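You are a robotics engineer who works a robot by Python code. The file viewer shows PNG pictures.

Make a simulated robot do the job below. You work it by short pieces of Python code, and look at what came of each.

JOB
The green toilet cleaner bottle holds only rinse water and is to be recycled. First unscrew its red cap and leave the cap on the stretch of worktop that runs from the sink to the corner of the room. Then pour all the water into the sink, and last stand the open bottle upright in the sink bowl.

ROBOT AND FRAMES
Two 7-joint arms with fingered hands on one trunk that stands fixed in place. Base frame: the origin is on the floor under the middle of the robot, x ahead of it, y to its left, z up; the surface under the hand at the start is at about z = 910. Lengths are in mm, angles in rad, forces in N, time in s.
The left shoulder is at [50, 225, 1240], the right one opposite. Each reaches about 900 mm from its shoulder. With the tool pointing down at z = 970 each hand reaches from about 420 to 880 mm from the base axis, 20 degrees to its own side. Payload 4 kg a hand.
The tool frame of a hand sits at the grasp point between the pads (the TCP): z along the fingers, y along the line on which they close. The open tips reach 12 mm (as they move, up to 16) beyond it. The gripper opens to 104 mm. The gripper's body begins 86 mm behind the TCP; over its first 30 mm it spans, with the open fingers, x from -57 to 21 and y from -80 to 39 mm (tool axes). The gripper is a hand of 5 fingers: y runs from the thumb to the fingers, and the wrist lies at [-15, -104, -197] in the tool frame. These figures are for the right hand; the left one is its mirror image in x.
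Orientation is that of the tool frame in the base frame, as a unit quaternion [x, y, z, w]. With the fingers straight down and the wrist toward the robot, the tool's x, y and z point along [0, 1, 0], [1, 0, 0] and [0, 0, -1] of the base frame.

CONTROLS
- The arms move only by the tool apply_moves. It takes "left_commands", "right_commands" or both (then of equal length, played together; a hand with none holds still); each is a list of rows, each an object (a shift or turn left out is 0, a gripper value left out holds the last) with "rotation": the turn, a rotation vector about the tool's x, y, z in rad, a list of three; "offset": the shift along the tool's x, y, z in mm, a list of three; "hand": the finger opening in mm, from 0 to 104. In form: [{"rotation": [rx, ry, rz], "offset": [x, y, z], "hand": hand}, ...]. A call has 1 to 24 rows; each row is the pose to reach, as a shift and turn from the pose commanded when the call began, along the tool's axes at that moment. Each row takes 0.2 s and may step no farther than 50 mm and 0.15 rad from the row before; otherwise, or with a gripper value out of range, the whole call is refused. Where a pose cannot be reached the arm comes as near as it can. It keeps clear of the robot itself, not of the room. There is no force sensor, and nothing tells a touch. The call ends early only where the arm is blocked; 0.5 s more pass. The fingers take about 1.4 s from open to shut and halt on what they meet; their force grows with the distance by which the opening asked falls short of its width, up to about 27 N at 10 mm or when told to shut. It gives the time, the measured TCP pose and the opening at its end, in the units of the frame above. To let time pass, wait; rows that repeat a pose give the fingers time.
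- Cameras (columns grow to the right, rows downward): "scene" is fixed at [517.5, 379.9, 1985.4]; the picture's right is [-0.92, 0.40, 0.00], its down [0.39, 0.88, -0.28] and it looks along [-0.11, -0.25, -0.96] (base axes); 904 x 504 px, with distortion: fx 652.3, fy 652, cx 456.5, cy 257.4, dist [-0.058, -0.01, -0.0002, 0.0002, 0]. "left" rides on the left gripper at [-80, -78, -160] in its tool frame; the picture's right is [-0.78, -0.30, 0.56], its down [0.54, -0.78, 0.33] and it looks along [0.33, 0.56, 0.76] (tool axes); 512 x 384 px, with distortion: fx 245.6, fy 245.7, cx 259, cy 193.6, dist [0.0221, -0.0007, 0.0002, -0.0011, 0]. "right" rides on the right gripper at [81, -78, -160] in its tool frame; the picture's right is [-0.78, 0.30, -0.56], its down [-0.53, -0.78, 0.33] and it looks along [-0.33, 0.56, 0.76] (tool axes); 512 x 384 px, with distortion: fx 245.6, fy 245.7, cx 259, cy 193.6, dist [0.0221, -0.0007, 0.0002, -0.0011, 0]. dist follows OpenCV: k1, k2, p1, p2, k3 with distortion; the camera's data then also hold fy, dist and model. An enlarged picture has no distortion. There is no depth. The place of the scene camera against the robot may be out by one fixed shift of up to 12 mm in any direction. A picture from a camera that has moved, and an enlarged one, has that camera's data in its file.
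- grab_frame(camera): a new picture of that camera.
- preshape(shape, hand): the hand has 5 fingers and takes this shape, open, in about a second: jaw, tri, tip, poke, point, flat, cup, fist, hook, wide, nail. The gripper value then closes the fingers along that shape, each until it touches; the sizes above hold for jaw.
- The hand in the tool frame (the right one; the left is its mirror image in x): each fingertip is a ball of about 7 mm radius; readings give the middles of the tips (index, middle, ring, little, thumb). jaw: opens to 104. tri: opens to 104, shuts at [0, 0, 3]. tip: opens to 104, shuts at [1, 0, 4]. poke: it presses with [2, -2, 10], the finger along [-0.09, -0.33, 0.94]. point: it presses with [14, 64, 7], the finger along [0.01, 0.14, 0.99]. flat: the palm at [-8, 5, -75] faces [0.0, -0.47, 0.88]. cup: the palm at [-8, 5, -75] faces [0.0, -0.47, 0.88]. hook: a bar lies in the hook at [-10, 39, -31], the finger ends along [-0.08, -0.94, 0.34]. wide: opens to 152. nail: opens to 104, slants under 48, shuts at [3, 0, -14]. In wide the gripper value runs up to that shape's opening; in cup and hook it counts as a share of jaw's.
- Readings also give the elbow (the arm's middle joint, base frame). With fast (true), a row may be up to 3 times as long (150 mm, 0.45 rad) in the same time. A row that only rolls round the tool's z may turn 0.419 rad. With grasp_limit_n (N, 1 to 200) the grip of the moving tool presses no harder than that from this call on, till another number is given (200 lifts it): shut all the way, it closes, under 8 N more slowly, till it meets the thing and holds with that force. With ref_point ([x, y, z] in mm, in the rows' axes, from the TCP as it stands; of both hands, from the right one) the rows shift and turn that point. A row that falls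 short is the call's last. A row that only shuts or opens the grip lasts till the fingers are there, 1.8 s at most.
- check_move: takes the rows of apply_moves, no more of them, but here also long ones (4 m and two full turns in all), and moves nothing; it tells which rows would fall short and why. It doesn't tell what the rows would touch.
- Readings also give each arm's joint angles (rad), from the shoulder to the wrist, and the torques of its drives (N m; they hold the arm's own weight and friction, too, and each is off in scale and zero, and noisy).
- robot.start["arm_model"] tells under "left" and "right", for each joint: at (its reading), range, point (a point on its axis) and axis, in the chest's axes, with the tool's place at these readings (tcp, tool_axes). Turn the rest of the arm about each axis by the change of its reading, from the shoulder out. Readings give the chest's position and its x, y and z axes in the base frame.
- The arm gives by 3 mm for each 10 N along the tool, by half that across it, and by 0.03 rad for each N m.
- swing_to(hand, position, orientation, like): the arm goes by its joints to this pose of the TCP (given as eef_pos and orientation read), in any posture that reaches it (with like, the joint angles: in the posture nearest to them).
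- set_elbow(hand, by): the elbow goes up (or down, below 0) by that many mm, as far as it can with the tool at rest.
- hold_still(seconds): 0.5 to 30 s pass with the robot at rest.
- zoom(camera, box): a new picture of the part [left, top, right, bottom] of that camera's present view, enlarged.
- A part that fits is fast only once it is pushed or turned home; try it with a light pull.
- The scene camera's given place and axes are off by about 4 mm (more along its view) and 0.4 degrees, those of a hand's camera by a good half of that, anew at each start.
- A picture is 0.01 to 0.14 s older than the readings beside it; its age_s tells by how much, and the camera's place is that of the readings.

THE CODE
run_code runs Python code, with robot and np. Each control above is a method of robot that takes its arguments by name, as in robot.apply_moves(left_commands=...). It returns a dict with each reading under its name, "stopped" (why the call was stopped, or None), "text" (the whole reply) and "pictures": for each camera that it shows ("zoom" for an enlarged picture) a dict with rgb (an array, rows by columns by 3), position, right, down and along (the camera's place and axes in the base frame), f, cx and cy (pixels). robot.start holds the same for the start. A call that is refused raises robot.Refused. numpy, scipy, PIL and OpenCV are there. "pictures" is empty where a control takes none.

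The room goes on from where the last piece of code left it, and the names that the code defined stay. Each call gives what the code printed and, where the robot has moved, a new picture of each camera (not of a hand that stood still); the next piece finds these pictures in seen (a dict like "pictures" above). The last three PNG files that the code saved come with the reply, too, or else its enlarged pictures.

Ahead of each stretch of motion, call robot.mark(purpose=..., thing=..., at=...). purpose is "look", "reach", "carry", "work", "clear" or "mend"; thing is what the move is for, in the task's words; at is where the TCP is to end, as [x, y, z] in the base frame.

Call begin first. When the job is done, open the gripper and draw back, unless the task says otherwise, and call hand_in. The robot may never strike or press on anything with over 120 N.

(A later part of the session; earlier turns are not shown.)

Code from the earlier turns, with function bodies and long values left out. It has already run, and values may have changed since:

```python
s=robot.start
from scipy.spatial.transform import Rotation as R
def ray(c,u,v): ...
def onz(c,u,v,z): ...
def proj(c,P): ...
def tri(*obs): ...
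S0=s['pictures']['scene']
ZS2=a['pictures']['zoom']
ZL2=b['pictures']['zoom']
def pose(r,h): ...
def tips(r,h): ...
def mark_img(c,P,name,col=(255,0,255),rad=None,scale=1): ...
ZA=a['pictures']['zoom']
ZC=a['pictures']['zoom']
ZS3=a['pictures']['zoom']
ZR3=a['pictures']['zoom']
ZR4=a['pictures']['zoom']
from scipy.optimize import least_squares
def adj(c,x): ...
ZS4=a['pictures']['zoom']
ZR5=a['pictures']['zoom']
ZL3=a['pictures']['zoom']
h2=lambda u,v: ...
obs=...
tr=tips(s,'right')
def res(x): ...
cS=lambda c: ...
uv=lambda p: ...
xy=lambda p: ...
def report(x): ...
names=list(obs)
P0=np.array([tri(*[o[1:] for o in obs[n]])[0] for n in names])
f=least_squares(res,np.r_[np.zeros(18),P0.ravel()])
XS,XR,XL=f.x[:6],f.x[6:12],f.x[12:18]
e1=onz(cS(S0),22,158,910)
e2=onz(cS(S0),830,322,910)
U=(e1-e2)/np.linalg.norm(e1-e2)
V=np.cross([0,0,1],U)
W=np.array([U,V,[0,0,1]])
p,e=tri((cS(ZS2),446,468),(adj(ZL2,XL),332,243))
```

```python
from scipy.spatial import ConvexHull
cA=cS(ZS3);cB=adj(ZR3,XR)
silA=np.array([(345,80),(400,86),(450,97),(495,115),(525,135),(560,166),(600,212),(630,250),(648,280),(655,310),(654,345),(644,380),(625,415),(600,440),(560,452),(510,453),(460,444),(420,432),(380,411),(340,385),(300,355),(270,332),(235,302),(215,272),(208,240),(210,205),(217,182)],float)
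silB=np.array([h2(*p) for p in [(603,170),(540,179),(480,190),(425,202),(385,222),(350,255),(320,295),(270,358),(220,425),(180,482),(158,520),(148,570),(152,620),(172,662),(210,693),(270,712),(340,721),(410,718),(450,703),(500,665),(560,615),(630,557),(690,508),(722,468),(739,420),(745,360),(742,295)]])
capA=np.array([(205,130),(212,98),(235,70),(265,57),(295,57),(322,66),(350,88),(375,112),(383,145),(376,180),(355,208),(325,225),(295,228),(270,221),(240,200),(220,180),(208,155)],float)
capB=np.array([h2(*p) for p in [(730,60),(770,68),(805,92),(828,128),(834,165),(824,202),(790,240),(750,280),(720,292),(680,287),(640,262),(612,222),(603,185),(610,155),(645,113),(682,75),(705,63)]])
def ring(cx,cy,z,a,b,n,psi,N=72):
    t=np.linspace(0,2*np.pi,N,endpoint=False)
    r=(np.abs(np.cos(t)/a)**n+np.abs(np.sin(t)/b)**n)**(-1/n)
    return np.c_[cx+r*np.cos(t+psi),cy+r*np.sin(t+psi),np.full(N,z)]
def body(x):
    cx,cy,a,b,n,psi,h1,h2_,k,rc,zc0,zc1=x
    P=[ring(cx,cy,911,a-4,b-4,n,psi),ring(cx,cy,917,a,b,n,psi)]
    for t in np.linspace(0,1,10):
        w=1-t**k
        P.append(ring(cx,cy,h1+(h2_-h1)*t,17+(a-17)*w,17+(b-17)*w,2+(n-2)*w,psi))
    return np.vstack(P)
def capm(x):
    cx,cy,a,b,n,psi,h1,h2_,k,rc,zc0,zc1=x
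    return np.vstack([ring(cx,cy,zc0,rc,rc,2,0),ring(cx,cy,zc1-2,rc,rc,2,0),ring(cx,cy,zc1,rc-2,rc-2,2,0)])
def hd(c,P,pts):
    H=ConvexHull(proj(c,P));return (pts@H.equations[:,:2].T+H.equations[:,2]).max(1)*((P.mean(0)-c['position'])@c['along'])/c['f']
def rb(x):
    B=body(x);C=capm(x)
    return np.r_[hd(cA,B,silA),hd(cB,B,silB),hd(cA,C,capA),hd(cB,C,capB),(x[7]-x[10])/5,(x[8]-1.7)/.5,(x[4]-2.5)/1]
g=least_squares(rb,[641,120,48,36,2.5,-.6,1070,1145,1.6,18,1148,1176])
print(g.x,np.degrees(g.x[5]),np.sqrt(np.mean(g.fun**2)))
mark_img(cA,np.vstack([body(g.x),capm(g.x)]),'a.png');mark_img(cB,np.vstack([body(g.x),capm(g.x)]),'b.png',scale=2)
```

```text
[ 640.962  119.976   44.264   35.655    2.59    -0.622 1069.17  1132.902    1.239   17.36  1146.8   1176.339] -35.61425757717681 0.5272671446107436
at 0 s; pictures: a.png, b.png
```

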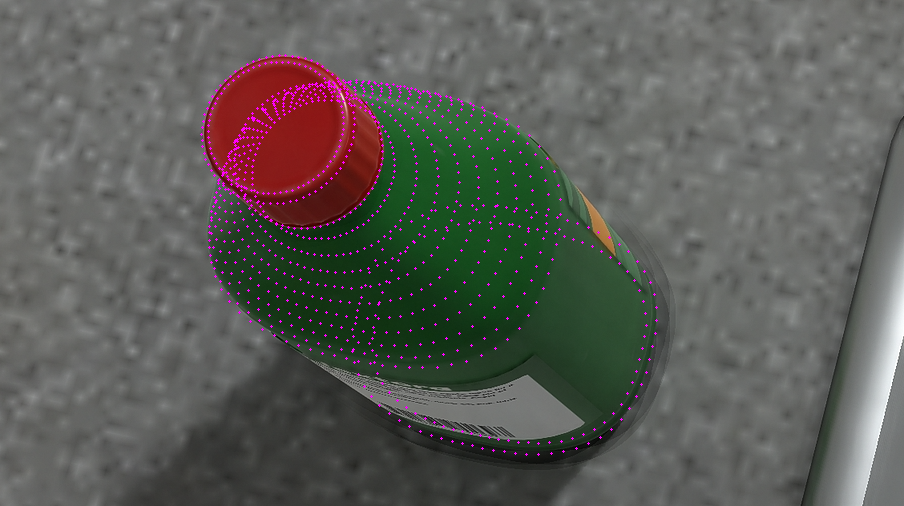

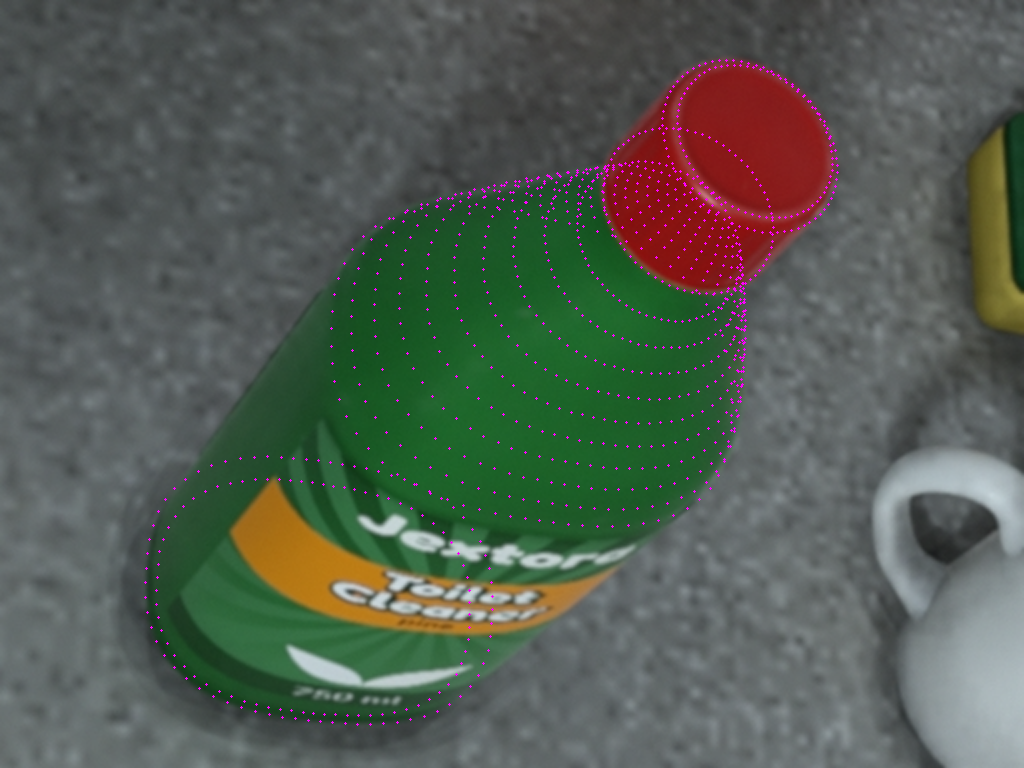

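```python
AM=s['arm_model'];CH=np.array([0,0,1240.])
def rotm(a,t):
    K=np.array([[0,-a[2],a[1]],[a[2],0,-a[0]],[-a[1],a[0],0]]);return np.eye(3)+np.sin(t)*K+(1-np.cos(t))*K@K
MD={}
for h in('left','right'):
    m=AM[h];ax=np.array(m['axis']);ax/=np.linalg.norm(ax,axis=1)[:,None]
    MD[h]=dict(at=np.array(m['at']),rng=np.array(m['range']),pt=np.array(m['point']),ax=ax,tcp=np.array(m['tcp']),R=R.from_matrix(np.array(m['tool_axes']).T).as_matrix())
def fk(h,q,full=False):
    m=MD[h];Rm=np.eye(3);t=np.zeros(3);pts=[];axs=[]
    for i in range(7):
        pts.append(Rm@m['pt'][i]+t+CH);axs.append(Rm@m['ax'][i])
        r=rotm(m['ax'][i],q[i]-m['at'][i]);t=Rm@(m['pt'][i]-r@m['pt'][i])+t;Rm=Rm@r
    p=Rm@m['tcp']+t+CH;Rt=Rm@m['R']
    return (p,Rt,np.array(pts),np.array(axs)) if full else (p,Rt)
def ik(h,p,Rt,q0,it=60,center=0.0):
    m=MD[h];q=np.array(q0,float);lo,hi=m['rng'].T;mid=(lo+hi)/2;half=(hi-lo)/2
    for k in range(it):
        pp,RR,pts,axs=fk(h,q,True)
        e=np.r_[(p-pp)/300,R.from_matrix(Rt@RR.T).as_rotvec()]
        J=np.vstack([np.cross(axs,pp-pts).T/300,axs.T])
        Ji=J.T@np.linalg.inv(J@J.T+1e-4*np.eye(6))
        dq=Ji@e
        if center and k<it-8:
            n=np.linalg.svd(J)[2][-1];gr=-((q-mid)/half)**5/half
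            dq+=n*np.clip(center*(n@gr),-.05,.05)
        dq*=min(1,.3/max(1e-9,np.abs(dq).max()))
        q=np.clip(q+dq,lo+.02,hi-.02)
        if not center and np.linalg.norm(e)<1e-4: break
    pp,RR=fk(h,q)
    return q,np.linalg.norm(p-pp),np.linalg.norm(R.from_matrix(Rt@RR.T).as_rotvec())
Z=np.array([0,0,1.])
def Rdown(az):  # tool z down, tool y (thumb->fingers) at base azimuth az (deg)
    y=np.array([np.cos(np.radians(az)),np.sin(np.radians(az)),0]);z=-Z
    return np.c_[np.cross(y,z),y,z]
def Rside(phi,yaw=0):  # left hand, approach along U turned by yaw, pitched down phi
    Rz=rotm(Z,np.radians(yaw));u=Rz@U;y=Rz@V;z=u*np.cos(np.radians(phi))-Z*np.sin(np.radians(phi))
    return np.c_[np.cross(y,z),y,z]
BC=np.array([641.0,120.0,0])
for name,c in(('in place',BC),('front',xy([430,350,0])),('nearer',xy([400,330,0]))):
    print(name,c)
    for sgn in(1,-1):
        q=MD['right']['at'].copy();last=None
        for az in np.arange(28,28+sgn*260,sgn*10):
            q2,ep,er=ik('right',c+Z*1166,Rdown(az),q,center=.3,it=30)
            if ep>1.5 or er>.01: break
            q=q2;last=az
        print('  to',last,q,fk('right',q,True)[2][3])
for phi in(15,25,35):
    q=MD['left']['at'].copy();p0,R0_=fk('left',q);p1=BC+Z*1030+U*8;R1=Rside(phi)
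    rv=R.from_matrix(R1@R0_.T).as_rotvec()
    for t in np.linspace(0,1,15):
        q,ep,er=ik('left',p0+(p1-p0)*t,R.from_rotvec(rv*t).as_matrix()@R0_,q,center=.3,it=30)
    print(phi,q,ep,er,uv(fk('left',q,True)[2][[3,5]]),np.degrees(np.linalg.norm(rv)))
```

```text
in place [641. 120.   0.]
  to 98 [ 1.702 -0.226 -1.171  0.319  1.846 -1.534 -1.117] [ 383.087 -128.686 1291.98 ]
  to -42 [ 1.863 -0.348 -1.703  0.653  1.275 -1.73   1.65 ] [ 359.344  -86.85  1330.255]
front [553.351  34.678   0.   ]
  to 148 [ 1.723  0.009 -1.434  0.728  2.228 -1.904 -1.672] [ 395.734 -208.436 1295.847]
  to -92 [ 2.071 -0.231 -2.056  0.938  1.974 -1.987  2.546] [ 349.905 -127.741 1393.371]
nearer [517.315  35.853   0.   ]
  to 168 [ 1.781 -0.006 -1.566  0.831  2.336 -1.987 -1.908] [ 392.204 -202.964 1313.049]
  to -102 [ 2.132 -0.226 -2.102  1.029  2.167 -1.987  2.77 ] [ 340.954 -129.741 1410.87 ]
15 [-1.132  2.511  1.041  2.083 -0.052 -1.559  2.982] 247.77492022435297 0.5978126837851543 [[  17.064  525.387 1355.286]
 [ 264.569  342.781 1234.053]] 78.86849383074623
25 [-1.132  2.526  1.013  2.029  0.156 -1.398  2.982] 188.29578346009916 0.43581508316932704 [[  21.709  523.492 1356.002]
 [ 276.137  354.928 1228.902]] 69.6187073597974
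35 [-1.132  2.546  0.962  1.961  0.387 -1.263  2.982] 126.17259923782797 0.2503393282592951 [[  27.589  521.07  1356.657]
 [ 288.759  372.785 1218.439]] 60.57416407628791
at 0 s; pictures: none, as the robot has not moved
```

```python
rng=np.random.default_rng(0)
def allik(h,p,Rt,N=60):
    m=MD[h];out=[]
    for i in range(N):
        q0=rng.uniform(m['rng'][:,0],m['rng'][:,1])
        q,ep,er=ik(h,p,Rt,q0,it=50)
        if ep<1 and er<.01:
            out.append(q)
    return out
def margin(h,q): return np.minimum(q-MD[h]['rng'][:,0],MD[h]['rng'][:,1]-q).min()
for phi in (25,):
    sol=allik('left',BC+Z*1030+U*8,Rside(phi),200)
    sol.sort(key=lambda q:(q[5]>0,q[0]))
    for q in sol[::max(1,len(sol)//40)]: print(phi,q,round(margin('left',q),2),uv(fk('left',q,True)[2][3]).round())
```

```text
25 [ 0.266 -0.339 -0.01   1.932 -0.329 -0.953  1.238] 0.06 [ 64. 179. 927.]
25 [ 0.266 -0.329 -0.017  1.932 -0.329 -0.956  1.249] 0.07 [ 62. 182. 926.]
25 [ 0.266 -0.381  0.022  1.932 -0.327 -0.938  1.185] 0.02 [ 71. 167. 932.]
25 [ 0.266 -0.381  0.022  1.932 -0.327 -0.938  1.185] 0.02 [ 71. 167. 932.]
25 [ 0.266 -0.381  0.022  1.932 -0.327 -0.938  1.185] 0.02 [ 71. 167. 932.]
25 [ 0.266 -0.381  0.022  1.932 -0.327 -0.938  1.185] 0.02 [ 71. 167. 932.]
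25 [ 0.266 -0.381  0.022  1.932 -0.327 -0.938  1.185] 0.02 [ 71. 167. 932.]
25 [ 0.266 -0.381  0.022  1.932 -0.327 -0.938  1.185] 0.02 [ 71. 167. 932.]
25 [ 0.266 -0.381  0.022  1.932 -0.327 -0.938  1.185] 0.02 [ 71. 167. 932.]
25 [ 0.266 -0.381  0.022  1.932 -0.327 -0.938  1.185] 0.02 [ 71. 167. 932.]
25 [ 0.266 -0.381  0.022  1.932 -0.327 -0.938  1.185] 0.02 [ 71. 167. 932.]
25 [ 0.266 -0.381  0.022  1.932 -0.327 -0.938  1.185] 0.02 [ 71. 167. 932.]
25 [ 0.266 -0.381  0.022  1.932 -0.327 -0.938  1.185] 0.02 [ 71. 167. 932.]
25 [ 0.266 -0.381  0.022  1.932 -0.327 -0.938  1.185] 0.02 [ 71. 167. 932.]
25 [ 0.266 -0.381  0.022  1.932 -0.327 -0.938  1.185] 0.02 [ 71. 167. 932.]
25 [ 0.266 -0.381  0.022  1.932 -0.327 -0.938  1.185] 0.02 [ 71. 167. 932.]
25 [ 0.266 -0.381  0.022  1.932 -0.327 -0.938  1.185] 0.02 [ 71. 167. 932.]
25 [ 0.266 -0.381  0.022  1.932 -0.327 -0.938  1.185] 0.02 [ 71. 167. 932.]
25 [ 0.267 -0.291 -0.045  1.932 -0.33  -0.969  1.295] 0.11 [ 56. 192. 922.]
25 [ 0.293 -0.084 -0.198  1.932 -0.323 -1.04   1.543] 0.32 [ 26. 254. 912.]
25 [ 0.299 -0.055 -0.22   1.932 -0.32  -1.05   1.577] 0.35 [ 23. 263. 912.]
25 [ 0.301 -0.048 -0.225  1.932 -0.32  -1.052  1.586] 0.35 [ 22. 266. 912.]
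25 [ 0.337  0.08  -0.326  1.932 -0.303 -1.095  1.737] 0.48 [  6. 307. 916.]
25 [ 0.461  0.336 -0.566  1.932 -0.246 -1.177  2.055] 0.58 [-18. 393. 948.]
25 [ 0.471  0.349 -0.582  1.932 -0.242 -1.181  2.073] 0.58 [-19. 398. 951.]
25 [ 0.484  0.368 -0.603  1.932 -0.236 -1.187  2.098] 0.58 [-20. 404. 955.]
25 [ 0.486  0.371 -0.607  1.932 -0.235 -1.188  2.102] 0.58 [-20. 405. 956.]
25 [ 0.503  0.393 -0.633  1.932 -0.228 -1.194  2.132] 0.58 [-22. 412. 961.]
25 [ 0.565  0.462 -0.726  1.932 -0.204 -1.214  2.23 ] 0.58 [-25. 436. 978.]
25 [ 0.731  0.592 -0.956  1.932 -0.145 -1.25   2.444] 0.56 [ -26.  481. 1025.]
25 [ 0.829  0.641 -1.082  1.932 -0.114 -1.263  2.546] 0.46 [ -24.  499. 1050.]
25 [ 0.934  0.678 -1.215  1.932 -0.083 -1.272  2.647] 0.36 [ -20.  514. 1076.]
25 [ 1.177  0.717 -1.515  1.932 -0.016 -1.282  2.856] 0.15 [  -7.  536. 1135.]
25 [ 1.208  0.718 -1.553  1.932 -0.007 -1.282  2.882] 0.12 [  -5.  538. 1142.]
25 [ 1.328  0.713 -1.7    1.932  0.025 -1.281  2.982] 0.02 [   4.  543. 1171.]
25 [ 1.328  0.713 -1.7    1.932  0.025 -1.281  2.982] 0.02 [   4.  543. 1171.]
25 [ 1.328  0.713 -1.7    1.932  0.025 -1.281  2.982] 0.02 [   4.  543. 1171.]
25 [ 1.328  0.713 -1.7    1.932  0.025 -1.281  2.982] 0.02 [   4.  543. 1171.]
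25 [ 1.328  0.713 -1.7    1.932  0.025 -1.281  2.982] 0.02 [   4.  543. 1171.]
25 [ 1.328  0.713 -1.7    1.932  0.025 -1.281  2.982] 0.02 [   4.  543. 1171.]
25 [ 1.328  0.713 -1.7    1.932  0.025 -1.281  2.982] 0.02 [   4.  543. 1171.]
25 [ 1.328  0.713 -1.7    1.932  0.025 -1.281  2.982] 0.02 [   4.  543. 1171.]
25 [ 1.329  0.713 -1.701  1.932  0.025 -1.281  2.982] 0.02 [   4.  543. 1171.]
25 [ 1.674  0.613 -2.134  1.932  0.126 -1.258 -2.982] 0.02 [  41.  537. 1260.]
25 [ 1.674  0.613 -2.134  1.932  0.126 -1.258 -2.982] 0.02 [  41.  537. 1260.]
25 [ 1.674  0.613 -2.134  1.932  0.126 -1.258 -2.982] 0.02 [  41.  537. 1260.]
25 [ 1.674  0.613 -2.134  1.932  0.126 -1.258 -2.982] 0.02 [  41.  537. 1260.]
25 [ 1.674  0.613 -2.134  1.932  0.126 -1.258 -2.982] 0.02 [  41.  537. 1260.]
25 [ 1.674  0.613 -2.134  1.932  0.126 -1.258 -2.982] 0.02 [  41.  537. 1260.]
25 [ 1.674  0.613 -2.134  1.932  0.126 -1.258 -2.982] 0.02 [  41.  537. 1260.]
25 [ 1.674  0.613 -2.134  1.932  0.126 -1.258 -2.982] 0.02 [  41.  537. 1260.]
25 [ 1.674  0.613 -2.134  1.932  0.126 -1.258 -2.982] 0.02 [  41.  537. 1260.]
25 [ 1.674  0.613 -2.134  1.932  0.126 -1.258 -2.982] 0.02 [  41.  537. 1260.]
25 [ 1.674  0.613 -2.134  1.932  0.126 -1.258 -2.982] 0.02 [  41.  537. 1260.]
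25 [ 1.832  0.507 -2.348  1.932  0.18  -1.231 -2.793] 0.21 [  67.  518. 1307.]
25 [ 1.887  0.455 -2.426  1.932  0.201 -1.216 -2.715] 0.14 [  79.  507. 1325.]
25 [ 1.902  0.44  -2.448  1.932  0.207 -1.212 -2.693] 0.12 [  82.  504. 1330.]
25 [ 1.965  0.362 -2.546  1.932  0.233 -1.19  -2.585] 0.02 [  98.  486. 1352.]
25 [ 1.965  0.362 -2.546  1.932  0.233 -1.19  -2.585] 0.02 [  98.  486. 1352.]
25 [ 1.965  0.362 -2.546  1.932  0.233 -1.19  -2.585] 0.02 [  98.  486. 1352.]
25 [ 0.266 -0.381  0.022  1.932  2.815  0.938 -1.957] 0.02 [ 71. 167. 932.]
25 [ 0.266 -0.318 -0.025  1.932  2.812  0.959 -1.879] 0.05 [ 61. 185. 925.]
25 [ 0.267 -0.297 -0.041  1.932  2.812  0.967 -1.854] 0.05 [ 57. 190. 923.]
25 [ 0.269 -0.249 -0.077  1.932  2.811  0.983 -1.795] 0.05 [ 50. 205. 919.]
at 0 s; pictures: none, as the robot has not moved
```

```python
CMD={h:(pose(s,h)[0],pose(s,h)[1].as_matrix()) for h in('left','right')}
GR={'left':104,'right':104}
def torow(h,p,Rt,g=None,base=None):
    p0,R0_=base or CMD[h]
    r={'offset':[float(x) for x in R0_.T@(np.array(p)-p0)],'rotation':[float(x) for x in R.from_matrix(R0_.T@Rt).as_rotvec()]}
    if g is not None: r['hand']=float(g)
    return r
c=xy([410,340,0])
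rows=[torow('right',c+Z*1260,Rdown(-20)),torow('right',c+Z*1185,Rdown(-80))]+[torow('right',c+Z*1185,Rdown(a)) for a in(-90,-100,-60,-20,20,60,100,130,150,160,170,180)]
r=robot.check_move(right_commands=rows)
print({k:v for k,v in r.items() if k!='pictures'})
r=robot.check_move(left_commands=[torow('left',xy([200,450,1300]),Rside(60)),torow('left',BC+Z*1080-U*110,Rside(25)),torow('left',BC+Z*1030+U*8,Rside(25))])
print({k:v for k,v in r.items() if k!='pictures'})
```

```text
{'stopped': None, 'text': 'right hand would fall short: row 14 (row 14: joint 5, 6 at its end (1 is at the shoulder); short by 2.0 mm and 0.087 rad; no clear posture reaches the last pose from here; it does with the tool turned by [0.0, -0.262, 0.0] rad about the base axes)\nright fingertips at the last pose, as now bent (base frame): [[473.0, 32.0, 1183.0], [472.0, 49.0, 1182.0], [472.0, 66.0, 1186.0], [474.0, 81.0, 1205.0], [590.0, 38.0, 1184.0]]', 'right hand would fall short': 'row 14 (row 14: joint 5, 6 at its end (1 is at the shoulder); short by 2.0 mm and 0.087 rad; no clear posture reaches the last pose from here; it does with the tool turned by [0.0, -0.262, 0.0] rad about the base axes)', 'right fingertips at the last pose, as now bent (base frame)': [[473.0, 32.0, 1183.0], [472.0, 49.0, 1182.0], [472.0, 66.0, 1186.0], [474.0, 81.0, 1205.0], [590.0, 38.0, 1184.0]]}
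{'stopped': None, 'text': 'left hand would fall short: row 2, 3 (row 2: joint 1, 7 at its end (1 is at the shoulder); short by 49.0 mm and 0.122 rad; another posture of the arm reaches the last pose)\nleft fingertips at the last pose, as now bent (base frame): [[686.0, 159.0, 1033.0], [682.0, 164.0, 1017.0], [674.0, 171.0, 1003.0], [653.0, 182.0, 998.0], [616.0, 66.0, 1028.0]]', 'left hand would fall short': 'row 2, 3 (row 2: joint 1, 7 at its end (1 is at the shoulder); short by 49.0 mm and 0.122 rad; another posture of the arm reaches the last pose)', 'left fingertips at the last pose, as now bent (base frame)': [[686.0, 159.0, 1033.0], [682.0, 164.0, 1017.0], [674.0, 171.0, 1003.0], [653.0, 182.0, 998.0], [616.0, 66.0, 1028.0]]}
at 0 s; pictures: scene
```

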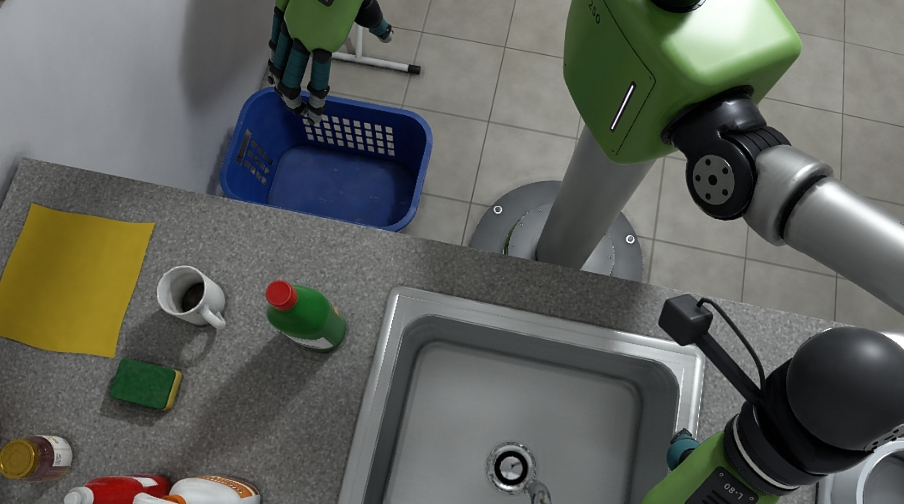

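```python
# environment in worktop axes (u along worktop, v toward wall)
tt=np.linspace(0,np.pi,25)
TAP=np.vstack([np.c_[np.full(6,83),np.full(6,637.),np.linspace(1117,1175,6)],np.c_[np.full(25,83),733.5-96.5*np.cos(tt),1175+96.5*np.sin(tt)],np.c_[np.full(20,83),np.full(20,830.),np.linspace(912,1175,20)],np.c_[np.full(8,140),np.full(8,830.),np.linspace(960,1070,8)]])
def d_tap(P): return np.linalg.norm(P[:,None,:]-TAP[None],axis=2).min(1)-14
def d_top(P):  # distance to worktop / bowl
    hx,hy,rr=232.5,186.5,40
    dx=np.abs(P[:,0]-82.5)-(hx-rr);dy=np.abs(P[:,1]-591.5)-(hy-rr)
    inn=-(np.hypot(np.maximum(dx,0),np.maximum(dy,0))+np.minimum(np.maximum(dx,dy),0)-rr)  # >0 inside bowl
    up=P[:,2]-914; front=280-P[:,1]
    hor=np.maximum(inn-np.clip(-up,0,180)*.08,front)
    d=np.where((hor>0)&(up>0),np.hypot(hor,up),np.maximum(hor,up))
    return np.minimum(np.minimum(d,np.where(inn>0,P[:,2]-737,1e3)),898-P[:,1])
def seg(a,b,n): return a+(b-a)*np.linspace(0,1,n)[:,None]
def handballs(h):
    m=1 if h=='right' else -1
    B=[[6,50,0,12],[-11,50,0,12],[-28,50,-3,12],[-43,48,-20,12],[0,-50,0,12],[6,60,-40,13],[-20,60,-42,13],[-45,55,-55,13],[-2,-55,-40,14],[-3,-48,-80,20],
       [0,30,-88,22],[-36,28,-92,22],[-2,-8,-108,26],[-34,-8,-112,24],[-15,-40,-125,38],[-15,-70,-155,42],[81,-82,-168,27],[40,-90,-178,12]]
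    B=np.array(B,float);B[:,0]*=m;return B
HB={h:handballs(h) for h in('left','right')}
def balls(h,q):
    p,Rt,pts,_=fk(h,q,True)
    P=np.vstack([p+HB[h][:,:3]@Rt.T,seg(pts[5],pts[3],7),seg(pts[3],pts[1],6)[1:]])
    r=np.r_[HB[h][:,3],np.linspace(44,58,7),np.full(5,55.)]
    return P,r
def d_trunk(P):
    d=np.abs(P-[0,0,1200])-[110,140,190];a=np.linalg.norm(np.maximum(d,0),axis=1)+np.minimum(d.max(1),0)
    return np.minimum(a,np.hypot(P[:,0],P[:,1])-80)
def clear(h,q):
    P,r=balls(h,q);Q=uv(P)
    return dict(tap=(d_tap(Q)-r).min(),hand_top=(d_top(Q)-r)[:18].min(),arm_top=(d_top(Q)-r)[18:].min(),trunk=(d_trunk(P)-r)[:26].min())
fmt=lambda d:{k:int(v) for k,v in d.items()}
# bottle surface points in its own frame (u,v,z from base)
gx=g.x.copy();gx[0]=gx[1]=0;gx[5]=0
BP=np.vstack([ring(0,0,zz,44.3,35.7,2.6,0,12) for zz in(0,50,100,160)]+[ring(0,0,200,30,26,2.2,0,8),ring(0,0,262,15,15,2,0,6)])
def grasp(phi,hg,d=8): return BC+Z*(910+hg)+U*d,Rside(phi)
def bottle_in_tool(phi,hg,d=8):
    p,Rt=grasp(phi,hg,d);return Rt.T@(BC+Z*910-p),Rt.T@W.T   # base origin, axes
def tool_from_bottle(pt_b,pos,Rb,T):  # bottle point pt_b at pos, bottle axes Rb
    o,Rbt=T;Rt=Rb@Rbt.T;return pos-Rb@np.array(pt_b,float)-Rt@o,Rt
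def Rbot(yaw,tilt=0,alpha=0):
    a=np.radians(alpha);d=U*np.cos(a)+V*np.sin(a)
    return rotm(np.cross(Z,d),np.radians(tilt))@rotm(Z,np.radians(yaw))@W.T
def bclear(p,Rt,T):
    o,Rbt=T;Q=uv(p+(o+BP@Rbt.T)@Rt.T);return dict(btap=d_tap(Q).min(),btop=d_top(Q).min())
def ik_elbow(h,p,Rt,q0,ez):
    # posture with the elbow at height ez if possible
    m=MD[h];q,ep,er=ik(h,p,Rt,q0)
    for k in range(25):
        pp,RR,pts,axs=fk(h,q,True);J=np.vstack([np.cross(axs,pp-pts).T/300,axs.T]);n=np.linalg.svd(J)[2][-1]
        gz=(np.cross(axs[:3],pts[3]-pts[:3])[:,2])@n[:3];e=ez-pts[3][2]
        if abs(e)<2 or abs(gz)<15: break
        q2,ep2,er2=ik(h,p,Rt,q+n*np.clip(e/gz,-.2,.2))
        if ep2>1 or margin(h,q2)<.05: break
        q,ep,er=q2,ep2,er2
    return q,ep,er
QG=np.array([0.829,0.641,-1.082,1.932,-0.114,-1.263,2.546])
# set-down options
for phi in(25,35):
  T=bottle_in_tool(phi,120)
  for (u_,v_,yaw) in((220,600,0),(220,640,15),(210,620,30),(200,660,45),(225,560,0),(225,580,-15)):
    p,Rt=tool_from_bottle([0,0,0],xy([u_,v_,738]),Rbot(yaw),T)
    q,ep,er=ik_elbow('left',p,Rt,QG,1100)
    print(phi,u_,v_,yaw,q.round(2),round(ep),uv(fk('left',q,True)[2][[3,5]]).round().ravel(),fmt(clear('left',q)))
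```

```text
25 220 600 0 [-0.08  1.04 -0.53  1.85 -0.63 -0.57  2.98] 0 [-260.  455. 1053.   43.  495.  928.] {'tap': 126, 'hand_top': 68, 'arm_top': 35, 'trunk': 265}
25 220 640 15 [ 0.06  0.99 -0.63  1.81 -0.53 -0.85  2.98] 0 [-233.  462. 1040.   76.  493.  928.] {'tap': 122, 'hand_top': 57, 'arm_top': 37, 'trunk': 259}
25 210 620 30 [ 0.11  0.89 -0.71  1.87 -0.54 -1.24  2.98] 0 [-211.  450. 1012.  109.  441.  928.] {'tap': 156, 'hand_top': 42, 'arm_top': -5, 'trunk': 222}
25 200 660 45 [ 0.2   0.79 -0.69  1.76 -0.5  -1.43  2.98] 0 [-175.  446.  993.  149.  461.  928.] {'tap': 132, 'hand_top': 57, 'arm_top': 12, 'trunk': 221}
25 225 560 0 [-0.07  1.03 -0.6   1.93 -0.65 -0.69  2.98] 0 [-259.  453. 1050.   48.  455.  928.] {'tap': 157, 'hand_top': 42, 'arm_top': 8, 'trunk': 237}
25 225 580 -15 [-0.13  1.04 -0.42  1.79 -0.71 -0.22  2.98] 0 [-269.  451. 1056.   27.  525.  928.] {'tap': 116, 'hand_top': 50, 'arm_top': 32, 'trunk': 268}
35 220 600 0 [ 0.2   1.18 -0.85  1.91 -0.35 -0.72  2.83] 0 [-241.  496. 1100.   58.  495.  959.] {'tap': 121, 'hand_top': 67, 'arm_top': 57, 'trunk': 272}
35 220 640 15 [ 0.45  1.15 -1.08  1.86 -0.26 -0.99  2.94] 0 [-208.  511. 1100.   90.  497.  959.] {'tap': 116, 'hand_top': 57, 'arm_top': 58, 'trunk': 275}
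35 210 620 30 [ 0.41  1.02 -1.04  1.92 -0.25 -1.36  2.96] 0 [-187.  499. 1064.  122.  448.  959.] {'tap': 146, 'hand_top': 50, 'arm_top': 18, 'trunk': 239}
35 200 660 45 [ 0.44  0.92 -0.96  1.79 -0.19 -1.54  2.97] 0 [-160.  493. 1042.  159.  471.  959.] {'tap': 129, 'hand_top': 57, 'arm_top': 36, 'trunk': 246}
35 225 560 0 [ 0.28  1.18 -0.99  2.   -0.39 -0.85  2.88] 0 [-233.  500. 1100.   63.  455.  959.] {'tap': 153, 'hand_top': 45, 'arm_top': 23, 'trunk': 240}
35 225 580 -15 [ 0.07  1.19 -0.68  1.86 -0.32 -0.39  2.66] 0 [-256.  487. 1100.   41.  521.  959.] {'tap': 114, 'hand_top': 49, 'arm_top': 72, 'trunk': 286}
at 0 s; pictures: none, as the robot has not moved
```

```python
T=bottle_in_tool(30,122)
MOUTH=[0,0,262]
out=[]
for yaw in(-40,-20,0,20,40):
  for dal in(0,20):
    al=yaw+41-90+dal
    for mu,mv in((240,490),(200,490),(240,540)):
        q=QG.copy();worst={};mm=9;ok=True;Qs=[]
        for th_,mz in((0,1200),(30,1170),(60,1080),(90,990),(120,925),(150,900)):
            Rb=Rbot(yaw,th_,al)
            # below 60 deg keep the bottle's middle over the bowl
            p,Rt=tool_from_bottle(MOUTH,xy([mu,mv,mz])-(xy([np.cos(np.radians(al)),np.sin(np.radians(al)),0])*{0:60,30:20}.get(th_,0)),Rb,T)
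            q,ep,er=ik_elbow('left',p,Rt,q,1080)
            if ep>2 or er>.02: ok=False;break
            c=dict(clear('left',q),**bclear(p,Rt,T));mm=min(mm,margin('left',q));Qs.append(q)
            for k,v in c.items(): worst[k]=min(worst.get(k,1e9),v)
        print(yaw,al,mu,mv,ok,th_,round(mm,2),fmt(worst))
```

```text
-40 -89 240 490 True 150 0.46 {'tap': 0, 'hand_top': 42, 'arm_top': 50, 'trunk': 260, 'btap': 80, 'btop': 40}
-40 -89 200 490 True 150 0.11 {'tap': -2, 'hand_top': 42, 'arm_top': 50, 'trunk': 259, 'btap': 61, 'btop': 42}
-40 -89 240 540 True 150 0.44 {'tap': -45, 'hand_top': 91, 'arm_top': 58, 'trunk': 254, 'btap': 45, 'btop': 26}
-40 -69 240 490 True 150 0.3 {'tap': 3, 'hand_top': -27, 'arm_top': 38, 'trunk': 171, 'btap': 58, 'btop': 51}
-40 -69 200 490 True 150 0.02 {'tap': -12, 'hand_top': -27, 'arm_top': 38, 'trunk': 158, 'btap': 27, 'btop': 51}
-40 -69 240 540 True 150 0.34 {'tap': -40, 'hand_top': 22, 'arm_top': 40, 'trunk': 214, 'btap': 31, 'btop': 27}
-20 -69 240 490 True 150 0.23 {'tap': 25, 'hand_top': 0, 'arm_top': 7, 'trunk': 205, 'btap': 58, 'btop': 50}
-20 -69 200 490 True 150 0.02 {'tap': -3, 'hand_top': 0, 'arm_top': 7, 'trunk': 200, 'btap': 27, 'btop': 50}
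-20 -69 240 540 True 150 0.38 {'tap': -5, 'hand_top': 50, 'arm_top': 36, 'trunk': 246, 'btap': 31, 'btop': 29}
-20 -49 240 490 True 150 0.06 {'tap': 16, 'hand_top': -30, 'arm_top': 38, 'trunk': 163, 'btap': 14, 'btop': 61}
-20 -49 200 490 True 150 0.02 {'tap': 2, 'hand_top': -30, 'arm_top': 38, 'trunk': 139, 'btap': 9, 'btop': 71}
-20 -49 240 540 True 150 0.06 {'tap': -15, 'hand_top': -4, 'arm_top': 38, 'trunk': 198, 'btap': 24, 'btop': 45}
0 -49 240 490 True 150 0.05 {'tap': 32, 'hand_top': -33, 'arm_top': 5, 'trunk': 161, 'btap': 12, 'btop': 60}
0 -49 200 490 False 0 9 {}
0 -49 240 540 True 150 0.18 {'tap': -6, 'hand_top': 15, 'arm_top': 5, 'trunk': 204, 'btap': 24, 'btop': 45}
0 -29 240 490 False 0 9 {}
0 -29 200 490 False 0 9 {}
0 -29 240 540 True 150 0.02 {'tap': 0, 'hand_top': -18, 'arm_top': 38, 'trunk': 194, 'btap': 7, 'btop': 60}
20 -29 240 490 False 0 9 {}
20 -29 200 490 False 0 9 {}
20 -29 240 540 True 150 0.07 {'tap': 18, 'hand_top': -9, 'arm_top': 5, 'trunk': 188, 'btap': 6, 'btop': 61}
20 -9 240 490 False 0 9 {}
20 -9 200 490 False 0 9 {}
20 -9 240 540 False 0 9 {}
40 -9 240 490 False 0 9 {}
40 -9 200 490 False 0 9 {}
40 -9 240 540 False 0 9 {}
40 11 240 490 False 0 9 {}
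40 11 200 490 False 0 9 {}
40 11 240 540 False 0 9 {}
at 0 s; pictures: none, as the robot has not moved
```

```python
TH=[0,30,55,75,95,115,135,155]
def bottle_pose(p,Rt,T):
    o,Rbt=T;return p+Rt@o,Rt@Rbt
def inbowl(Q): return np.minimum(232.5-np.abs(Q[...,0]-82.5),186.5-np.abs(Q[...,1]-591.5))
def node_res(q,th_,T,tapc=65):
    p,Rt,pts,_=fk('left',q,True);b0,Rb=bottle_pose(p,Rt,T);ax=uv(Rb[:,2]);m=uv(b0+Rb@MOUTH)
    P,r=balls('left',q);Q=uv(P);QB=uv(b0+BP@Rb.T)
    hg=lambda x:np.maximum(x,0)
    tilt=np.degrees(np.arccos(np.clip(ax[2],-1,1)))
    land=m+ax*np.array([1,1,0])*70
    return np.r_[(ax[:2]*60 if th_==0 else [(tilt-th_)/1.5,0]),
      hg(tapc-(d_tap(Q)-r))/6,hg(40-(d_top(Q)-r))/6,hg(70-(d_trunk(P)-r)[:26])/10,hg(tapc-d_tap(QB))/8,hg(35-d_top(QB))/6,
      hg(95-inbowl(m))/6*(th_>=30),hg(70-inbowl(land))/6*(th_>=50),hg(m[2]-930)/60*(th_>=75),
      hg(.4-np.minimum(q-MD['left']['rng'][:,0],MD['left']['rng'][:,1]-q))*15,(pts[3][2]-1080)/150]
def optim(Q0,T,n=40):
    N=len(TH)
    def rr(x):
        Q=x.reshape(N,7);w=np.array([2,2,2,2,1.3,1.3,.5])
        return np.r_[np.concatenate([node_res(q,t,T) for q,t in zip(Q,TH)]),(np.diff(Q,axis=0)*w).ravel()*2,(np.diff(Q,2,axis=0)*w).ravel()*4]
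    from scipy.sparse import lil_matrix
    L=len(node_res(Q0[0],0,T));Sp=lil_matrix((N*L+7*(N-1)+7*(N-2),N*7))
    for k in range(N): Sp[k*L:(k+1)*L,k*7:k*7+7]=1
    for k in range(N-1):
        for j in range(7): Sp[N*L+k*7+j,[k*7+j,k*7+7+j]]=1
    for k in range(N-2):
        for j in range(7): Sp[N*L+7*(N-1)+k*7+j,[k*7+j,k*7+7+j,k*7+14+j]]=1
    o=least_squares(rr,Q0.ravel(),jac_sparsity=Sp,max_nfev=n);return o.x.reshape(N,7),o.cost
def show(Q,T):
    for q in Q:
        p,Rt,pts,_=fk('left',q,True);b0,Rb=bottle_pose(p,Rt,T);ax=uv(Rb[:,2])
        print(q.round(2),'tilt %d al %d'%(np.degrees(np.arccos(ax[2])),np.degrees(np.arctan2(ax[1],ax[0]))),'mouth',uv(b0+Rb@MOUTH).round(),'wr',uv(pts[5]).round(),'el',uv(pts[3]).round(),list(fmt(dict(clear('left',q),**bclear(p,Rt,T))).values()))
import time
RES=[]
for yaw,al in((-20,-69),(10,-30)):
    Q0=[];q=QG.copy()
    for th_ in TH:
        p,Rt=tool_from_bottle(MOUTH,xy([230,510,np.interp(th_,[0,30,60,90,120,155],[1220,1180,1090,1000,950,930])]),Rbot(yaw,th_,al),T)
        q,ep,er=ik_elbow('left',p,Rt,q,1080);Q0.append(q)
    t0=time.time();Q,cst=optim(np.array(Q0),T,80);print(yaw,al,cst,time.time()-t0);show(Q,T);RES.append(Q)
```

```text
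-20 -69 15.623353493879325 2.5738213062286377
[ 0.47  1.5  -0.94  2.13 -0.03 -0.25  2.61] tilt 0 al 0 mouth [ 239.  526. 1138.] wr [  39.  516. 1086.] el [-269.  512. 1208.] [64, 74, 160, 292, 151, 31]
[ 0.29  1.48 -0.91  2.11 -0.08 -0.55  2.21] tilt 30 al -48 mouth [ 226.  520. 1033.] wr [  19.  506. 1043.] el [-272.  509. 1200.] [92, 90, 119, 284, 164, 47]
[ 0.15  1.44 -0.83  2.11 -0.17 -0.84  1.9 ] tilt 55 al -47 mouth [210. 521. 957.] wr [  14.  490. 1017.] el [-273.  506. 1181.] [115, 81, 89, 268, 130, 33]
[ 0.04  1.36 -0.74  2.12 -0.31 -1.08  1.62] tilt 75 al -48 mouth [203. 523. 920.] wr [  22.  470. 1005.] el [-272.  499. 1154.] [104, 42, 68, 248, 90, 33]
[ 0.01  1.28 -0.62  2.18 -0.53 -1.18  1.3 ] tilt 95 al -55 mouth [219. 519. 938.] wr [  41.  454. 1022.] el [-269.  492. 1129.] [62, 35, 74, 234, 60, 28]
[-0.03  1.25 -0.54  2.16 -0.79 -1.05  1.07] tilt 115 al -64 mouth [224. 524. 942.] wr [  45.  462. 1026.] el [-270.  488. 1120.] [71, 35, 81, 242, 53, 82]
[-0.07  1.22 -0.5   2.12 -1.04 -0.84  0.91] tilt 134 al -77 mouth [220. 526. 921.] wr [  44.  471. 1015.] el [-272.  483. 1111.] [95, 39, 76, 249, 63, 80]
[-0.11  1.2  -0.46  2.09 -1.28 -0.72  0.74] tilt 154 al -93 mouth [209. 546. 907.] wr [  41.  475. 1005.] el [-275.  476. 1102.] [97, 63, 70, 251, 79, 89]
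10 -30 1.1339382086822147 8.51777195930481
[-0.09  1.   -0.21  2.12 -0.18 -1.2   2.57] tilt 0 al 15 mouth [ 173.  656. 1105.] wr [  70.  485. 1051.] el [-259.  450. 1045.] [64, 73, 73, 250, 64, 76]
[-0.16  1.01 -0.2   2.11 -0.2  -1.31  2.1 ] tilt 29 al -15 mouth [ 194.  640. 1047.] wr [  59.  483. 1036.] el [-269.  445. 1049.] [77, 62, 76, 249, 103, 57]
[-0.21  1.01 -0.18  2.11 -0.22 -1.41  1.7 ] tilt 54 al -15 mouth [190. 626. 982.] wr [  49.  480. 1024.] el [-278.  439. 1051.] [93, 60, 74, 247, 118, 49]
[-0.26  1.   -0.17  2.11 -0.25 -1.48  1.36] tilt 75 al -18 mouth [172. 611. 930.] wr [  42.  475. 1017.] el [-284.  434. 1050.] [104, 63, 71, 244, 128, 44]
[-0.29  1.   -0.15  2.12 -0.32 -1.53  1.02] tilt 94 al -23 mouth [140. 603. 890.] wr [  36.  473. 1013.] el [-290.  430. 1052.] [98, 61, 69, 243, 134, 34]
[-0.32  1.02 -0.12  2.12 -0.42 -1.57  0.68] tilt 115 al -29 mouth [ 97. 612. 872.] wr [  30.  479. 1015.] el [-294.  431. 1057.] [82, 52, 72, 248, 132, 34]
[-0.34  1.04 -0.09  2.11 -0.53 -1.59  0.35] tilt 135 al -36 mouth [ 44. 631. 870.] wr [  24.  487. 1017.] el [-299.  432. 1064.] [70, 55, 75, 255, 132, 61]
[-0.37  1.06 -0.06  2.09 -0.66 -1.61 -0.01] tilt 154 al -55 mouth [-19. 653. 887.] wr [  17.  496. 1017.] el [-303.  435. 1073.] [64, 79, 80, 264, 121, 68]
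at 0 s; pictures: none, as the robot has not moved
```

```python
PHI,HG,DD=27,128,3
PG,RG=grasp(PHI,HG,DD);T=bottle_in_tool(PHI,HG,DD)
q0=MD['left']['at']
for back,up,ez in((100,45,1080),(110,20,1080),(90,60,1100)):
    pp=PG-U*back+Z*up
    q1,ep,er=ik_elbow('left',pp,RG,QG,ez);print('pre',uv(pp),q1,ep)
    for t in np.linspace(0,1,11):
        q=q0+(q1-q0)*t;p,Rt,pts,_=fk('left',q,True);P,r=balls('left',q)
        db=(np.hypot(*(P[:,:2]-BC[:2]).T)-r-44)[P[:,2]-r<1180]
        print('  %.1f'%t,uv(p).round(),uv(pts[3]).round(),fmt(clear('left',q)),'bottle',int(db.min()) if len(db) else None)
a=robot.zoom(camera='scene',box=[700,300,904,504])
```

```text
pre [ 354.687  470.382 1083.   ] [ 0.756  0.897 -0.939  2.301  0.044 -1.401  2.484] 4.653757727834167e-08
  0.0 [  21.  613. 1395.] [-303.  420. 1425.] {'tap': 115, 'hand_top': 202, 'arm_top': 277, 'trunk': 264} bottle None
  0.1 [  15.  655. 1337.] [-309.  444. 1387.] {'tap': 58, 'hand_top': 163, 'arm_top': 277, 'trunk': 282} bottle None
  0.2 [  20.  685. 1278.] [-308.  465. 1347.] {'tap': 25, 'hand_top': 137, 'arm_top': 267, 'trunk': 296} bottle None
  0.3 [  36.  703. 1220.] [-301.  484. 1307.] {'tap': 19, 'hand_top': 122, 'arm_top': 255, 'trunk': 305} bottle None
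  0.4 [  64.  709. 1167.] [-288.  500. 1267.] {'tap': 0, 'hand_top': 117, 'arm_top': 257, 'trunk': 309} bottle 371
  0.5 [ 104.  702. 1122.] [-269.  514. 1228.] {'tap': -27, 'hand_top': 125, 'arm_top': 256, 'trunk': 309} bottle 331
  0.6 [ 152.  683. 1087.] [-245.  523. 1192.] {'tap': -34, 'hand_top': 146, 'arm_top': 219, 'trunk': 304} bottle 279
  0.7 [ 206.  650. 1065.] [-216.  529. 1158.] {'tap': 3, 'hand_top': 152, 'arm_top': 186, 'trunk': 294} bottle 216
  0.8 [ 261.  603. 1057.] [-183.  531. 1128.] {'tap': 55, 'hand_top': 135, 'arm_top': 155, 'trunk': 266} bottle 146
  0.9 [ 313.  542. 1063.] [-146.  529. 1102.] {'tap': 114, 'hand_top': 121, 'arm_top': 129, 'trunk': 233} bottle 81
  1.0 [ 355.  470. 1083.] [-107.  524. 1080.] {'tap': 125, 'hand_top': 127, 'arm_top': 113, 'trunk': 198} bottle 50
pre [ 344.687  470.382 1058.   ] [ 0.712  0.936 -0.986  2.303 -0.022 -1.356  2.545] 6.550119616088693e-09
  0.0 [  21.  613. 1395.] [-303.  420. 1425.] {'tap': 115, 'hand_top': 202, 'arm_top': 277, 'trunk': 264} bottle None
  0.1 [  15.  657. 1336.] [-308.  443. 1388.] {'tap': 57, 'hand_top': 162, 'arm_top': 277, 'trunk': 281} bottle None
  0.2 [  18.  688. 1275.] [-307.  465. 1349.] {'tap': 27, 'hand_top': 134, 'arm_top': 265, 'trunk': 295} bottle None
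  0.3 [  33.  708. 1215.] [-301.  483. 1310.] {'tap': 22, 'hand_top': 117, 'arm_top': 254, 'trunk': 304} bottle None
  0.4 [  60.  715. 1160.] [-289.  499. 1271.] {'tap': 3, 'hand_top': 112, 'arm_top': 255, 'trunk': 309} bottle 377
  0.5 [  97.  709. 1113.] [-272.  512. 1233.] {'tap': -23, 'hand_top': 120, 'arm_top': 261, 'trunk': 309} bottle 339
  0.6 [ 144.  689. 1075.] [-250.  521. 1197.] {'tap': -39, 'hand_top': 141, 'arm_top': 224, 'trunk': 305} bottle 288
  0.7 [ 197.  655. 1050.] [-224.  527. 1163.] {'tap': -4, 'hand_top': 138, 'arm_top': 190, 'trunk': 295} bottle 225
  0.8 [ 252.  607. 1038.] [-193.  529. 1131.] {'tap': 50, 'hand_top': 120, 'arm_top': 159, 'trunk': 265} bottle 155
  0.9 [ 303.  544. 1041.] [-160.  528. 1104.] {'tap': 115, 'hand_top': 103, 'arm_top': 131, 'trunk': 229} bottle 90
  1.0 [ 345.  470. 1058.] [-124.  522. 1080.] {'tap': 134, 'hand_top': 103, 'arm_top': 109, 'trunk': 192} bottle 59
pre [ 364.687  470.382 1098.   ] [ 0.876  0.898 -1.018  2.284  0.096 -1.424  2.516] 2.042707948198356e-08
  0.0 [  21.  613. 1395.] [-303.  420. 1425.] {'tap': 115, 'hand_top': 202, 'arm_top': 277, 'trunk': 264} bottle None
  0.1 [  13.  654. 1338.] [-310.  443. 1386.] {'tap': 60, 'hand_top': 164, 'arm_top': 277, 'trunk': 282} bottle None
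  0.2 [  17.  684. 1280.] [-310.  464. 1346.] {'tap': 28, 'hand_top': 138, 'arm_top': 267, 'trunk': 296} bottle None
  0.3 [  34.  701. 1223.] [-303.  483. 1306.] {'tap': 22, 'hand_top': 123, 'arm_top': 255, 'trunk': 305} bottle None
  0.4 [  63.  708. 1171.] [-289.  500. 1267.] {'tap': 0, 'hand_top': 118, 'arm_top': 256, 'trunk': 309} bottle 371
  0.5 [ 104.  702. 1128.] [-268.  514. 1229.] {'tap': -25, 'hand_top': 125, 'arm_top': 257, 'trunk': 309} bottle 330
  0.6 [ 154.  683. 1096.] [-242.  525. 1195.] {'tap': -32, 'hand_top': 146, 'arm_top': 223, 'trunk': 304} bottle 276
  0.7 [ 211.  650. 1076.] [-210.  533. 1164.] {'tap': 6, 'hand_top': 161, 'arm_top': 192, 'trunk': 294} bottle 211
  0.8 [ 268.  603. 1070.] [-174.  537. 1138.] {'tap': 60, 'hand_top': 147, 'arm_top': 166, 'trunk': 269} bottle 139
  0.9 [ 321.  543. 1078.] [-135.  537. 1116.] {'tap': 106, 'hand_top': 134, 'arm_top': 145, 'trunk': 238} bottle 72
  1.0 [ 365.  470. 1098.] [ -93.  534. 1100.] {'tap': 112, 'hand_top': 142, 'arm_top': 136, 'trunk': 204} bottle 41
at 0 s; pictures: 019_zoom.png
```

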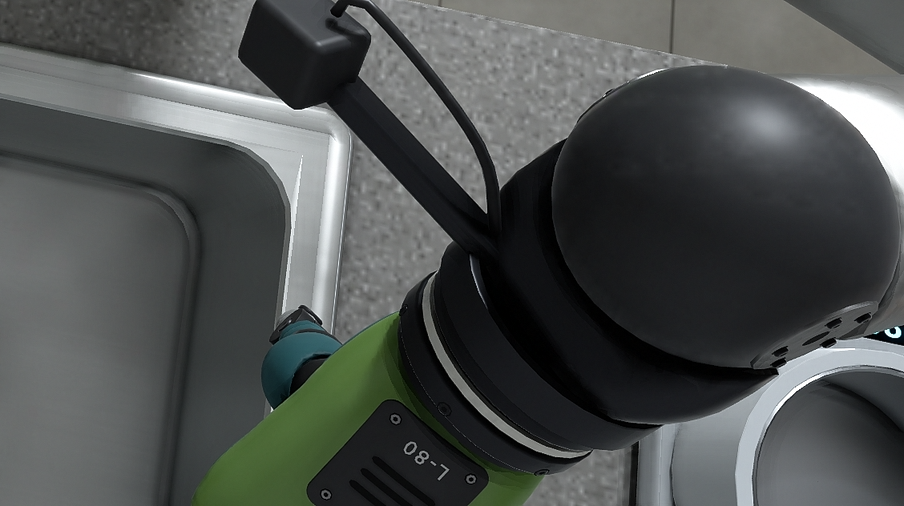

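```python
PR0,rR0=balls('right',MD['right']['at'])
def d_right(q):
    P,r=balls('left',q);return (np.linalg.norm(P[:,None]-PR0[None],axis=2)-r[:,None]-rR0[None]).min()
cand=[]
for u_ in(230,270,310):
 for v_ in(400,440,470):
  for z_ in(1150,1200,1260):
   for phi,yaw in((27,0),(40,0),(40,-20),(27,-20),(55,0)):
    for ez in(1120,1220):
     q1,ep,er=ik_elbow('left',xy([u_,v_,z_]),Rside(phi,yaw),np.array([0.756,0.897,-0.939,2.301,0.044,-1.401,2.484]),ez)
     if ep>1 or margin('left',q1)<.12 or q1[1]>1.3: continue
     ct=1e9;cr=1e9;vm=0
     for t in np.linspace(0,1,15):
        q=q0+(q1-q0)*t;P,r=balls('left',q);ct=min(ct,(d_tap(uv(P))-r).min());cr=min(cr,d_right(q));vm=max(vm,uv(fk('left',q)[0])[1])
     cand.append((round(ct),round(cr),round(vm),u_,v_,z_,phi,yaw,ez,q1.round(2)))
cand.sort(key=lambda c:-c[0])
for c_ in cand[:25]: print(c_)
```

```text
(-9, 212, 620, 230, 470, 1260, 40, -20, 1120, array([ 0.81,  0.99, -0.03,  2.39,  1.11, -1.69,  1.72]))
(-15, 135, 649, 310, 470, 1260, 40, 0, 1220, array([ 1.42,  0.93, -0.89,  2.3 ,  0.82, -1.81,  2.27]))
(-16, 169, 643, 310, 470, 1260, 40, -20, 1120, array([ 1.  ,  0.79, -0.32,  2.24,  0.89, -1.71,  1.72]))
(-16, 173, 646, 310, 470, 1260, 27, -20, 1120, array([ 0.84,  0.97, -0.31,  2.32,  0.87, -1.35,  1.91]))
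(-17, 131, 636, 310, 400, 1260, 40, -20, 1220, array([ 1.41,  0.97, -0.84,  2.38,  1.  , -1.58,  2.13]))
(-17, 159, 645, 310, 440, 1200, 40, -20, 1120, array([ 0.91,  0.93, -0.49,  2.37,  0.81, -1.54,  1.9 ]))
(-18, 172, 649, 310, 470, 1200, 40, -20, 1120, array([ 0.86,  0.97, -0.44,  2.31,  0.84, -1.47,  1.82]))
(-20, 172, 627, 270, 440, 1260, 40, -20, 1120, array([ 0.97,  0.83, -0.24,  2.39,  0.97, -1.8 ,  1.8 ]))
(-20, 194, 630, 270, 470, 1260, 40, -20, 1120, array([ 0.92,  0.89, -0.2 ,  2.32,  0.99, -1.71,  1.73]))
(-20, 159, 653, 310, 440, 1200, 40, -20, 1220, array([ 1.38,  1.17, -1.06,  2.37,  0.89, -1.28,  2.13]))
(-20, 159, 642, 310, 440, 1260, 27, -20, 1120, array([ 0.89,  0.93, -0.36,  2.39,  0.83, -1.43,  1.98]))
(-20, 172, 660, 310, 470, 1200, 40, -20, 1220, array([ 1.34,  1.22, -1.04,  2.31,  0.92, -1.2 ,  2.05]))
(-21, 172, 631, 270, 440, 1260, 40, -20, 1220, array([ 1.32,  1.19, -0.73,  2.39,  1.11, -1.43,  2.01]))
(-21, 194, 637, 270, 470, 1260, 40, -20, 1220, array([ 1.28,  1.25, -0.72,  2.32,  1.13, -1.35,  1.92]))
(-21, 159, 654, 310, 440, 1260, 27, -20, 1220, array([ 1.33,  1.22, -0.92,  2.39,  0.88, -1.15,  2.23]))
(-21, 210, 657, 310, 470, 1200, 27, -20, 1120, array([ 0.67,  1.09, -0.39,  2.36,  0.75, -1.14,  2.  ]))
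(-21, 169, 649, 310, 470, 1260, 40, -20, 1220, array([ 1.36,  1.12, -0.83,  2.24,  1.05, -1.37,  1.94]))
(-22, 158, 638, 310, 440, 1260, 40, -20, 1120, array([ 1.03,  0.75, -0.36,  2.31,  0.86, -1.78,  1.79]))
(-22, 158, 643, 310, 440, 1260, 40, -20, 1220, array([ 1.39,  1.07, -0.85,  2.31,  1.03, -1.45,  2.02]))
(-22, 224, 672, 310, 470, 1150, 27, -20, 1120, array([ 0.54,  1.15, -0.46,  2.37,  0.59, -0.99,  2.09]))
(-23, 95, 648, 310, 440, 1150, 55, 0, 1220, array([ 1.46,  0.87, -1.21,  2.32,  0.81, -1.87,  2.36]))
(-23, 137, 655, 310, 470, 1200, 40, 0, 1120, array([ 1.01,  0.81, -0.62,  2.37,  0.55, -1.87,  2.11]))
(-24, 173, 660, 310, 470, 1260, 27, -20, 1220, array([ 1.3 ,  1.26, -0.91,  2.32,  0.92, -1.06,  2.15]))
(-25, 183, 674, 310, 470, 1150, 40, -20, 1220, array([ 1.35,  1.26, -1.24,  2.34,  0.76, -1.08,  2.15]))
(-25, 137, 656, 310, 470, 1200, 40, 0, 1220, array([ 1.42,  1.02, -1.12,  2.37,  0.72, -1.66,  2.4 ]))
at 0 s; pictures: none, as the robot has not moved
```

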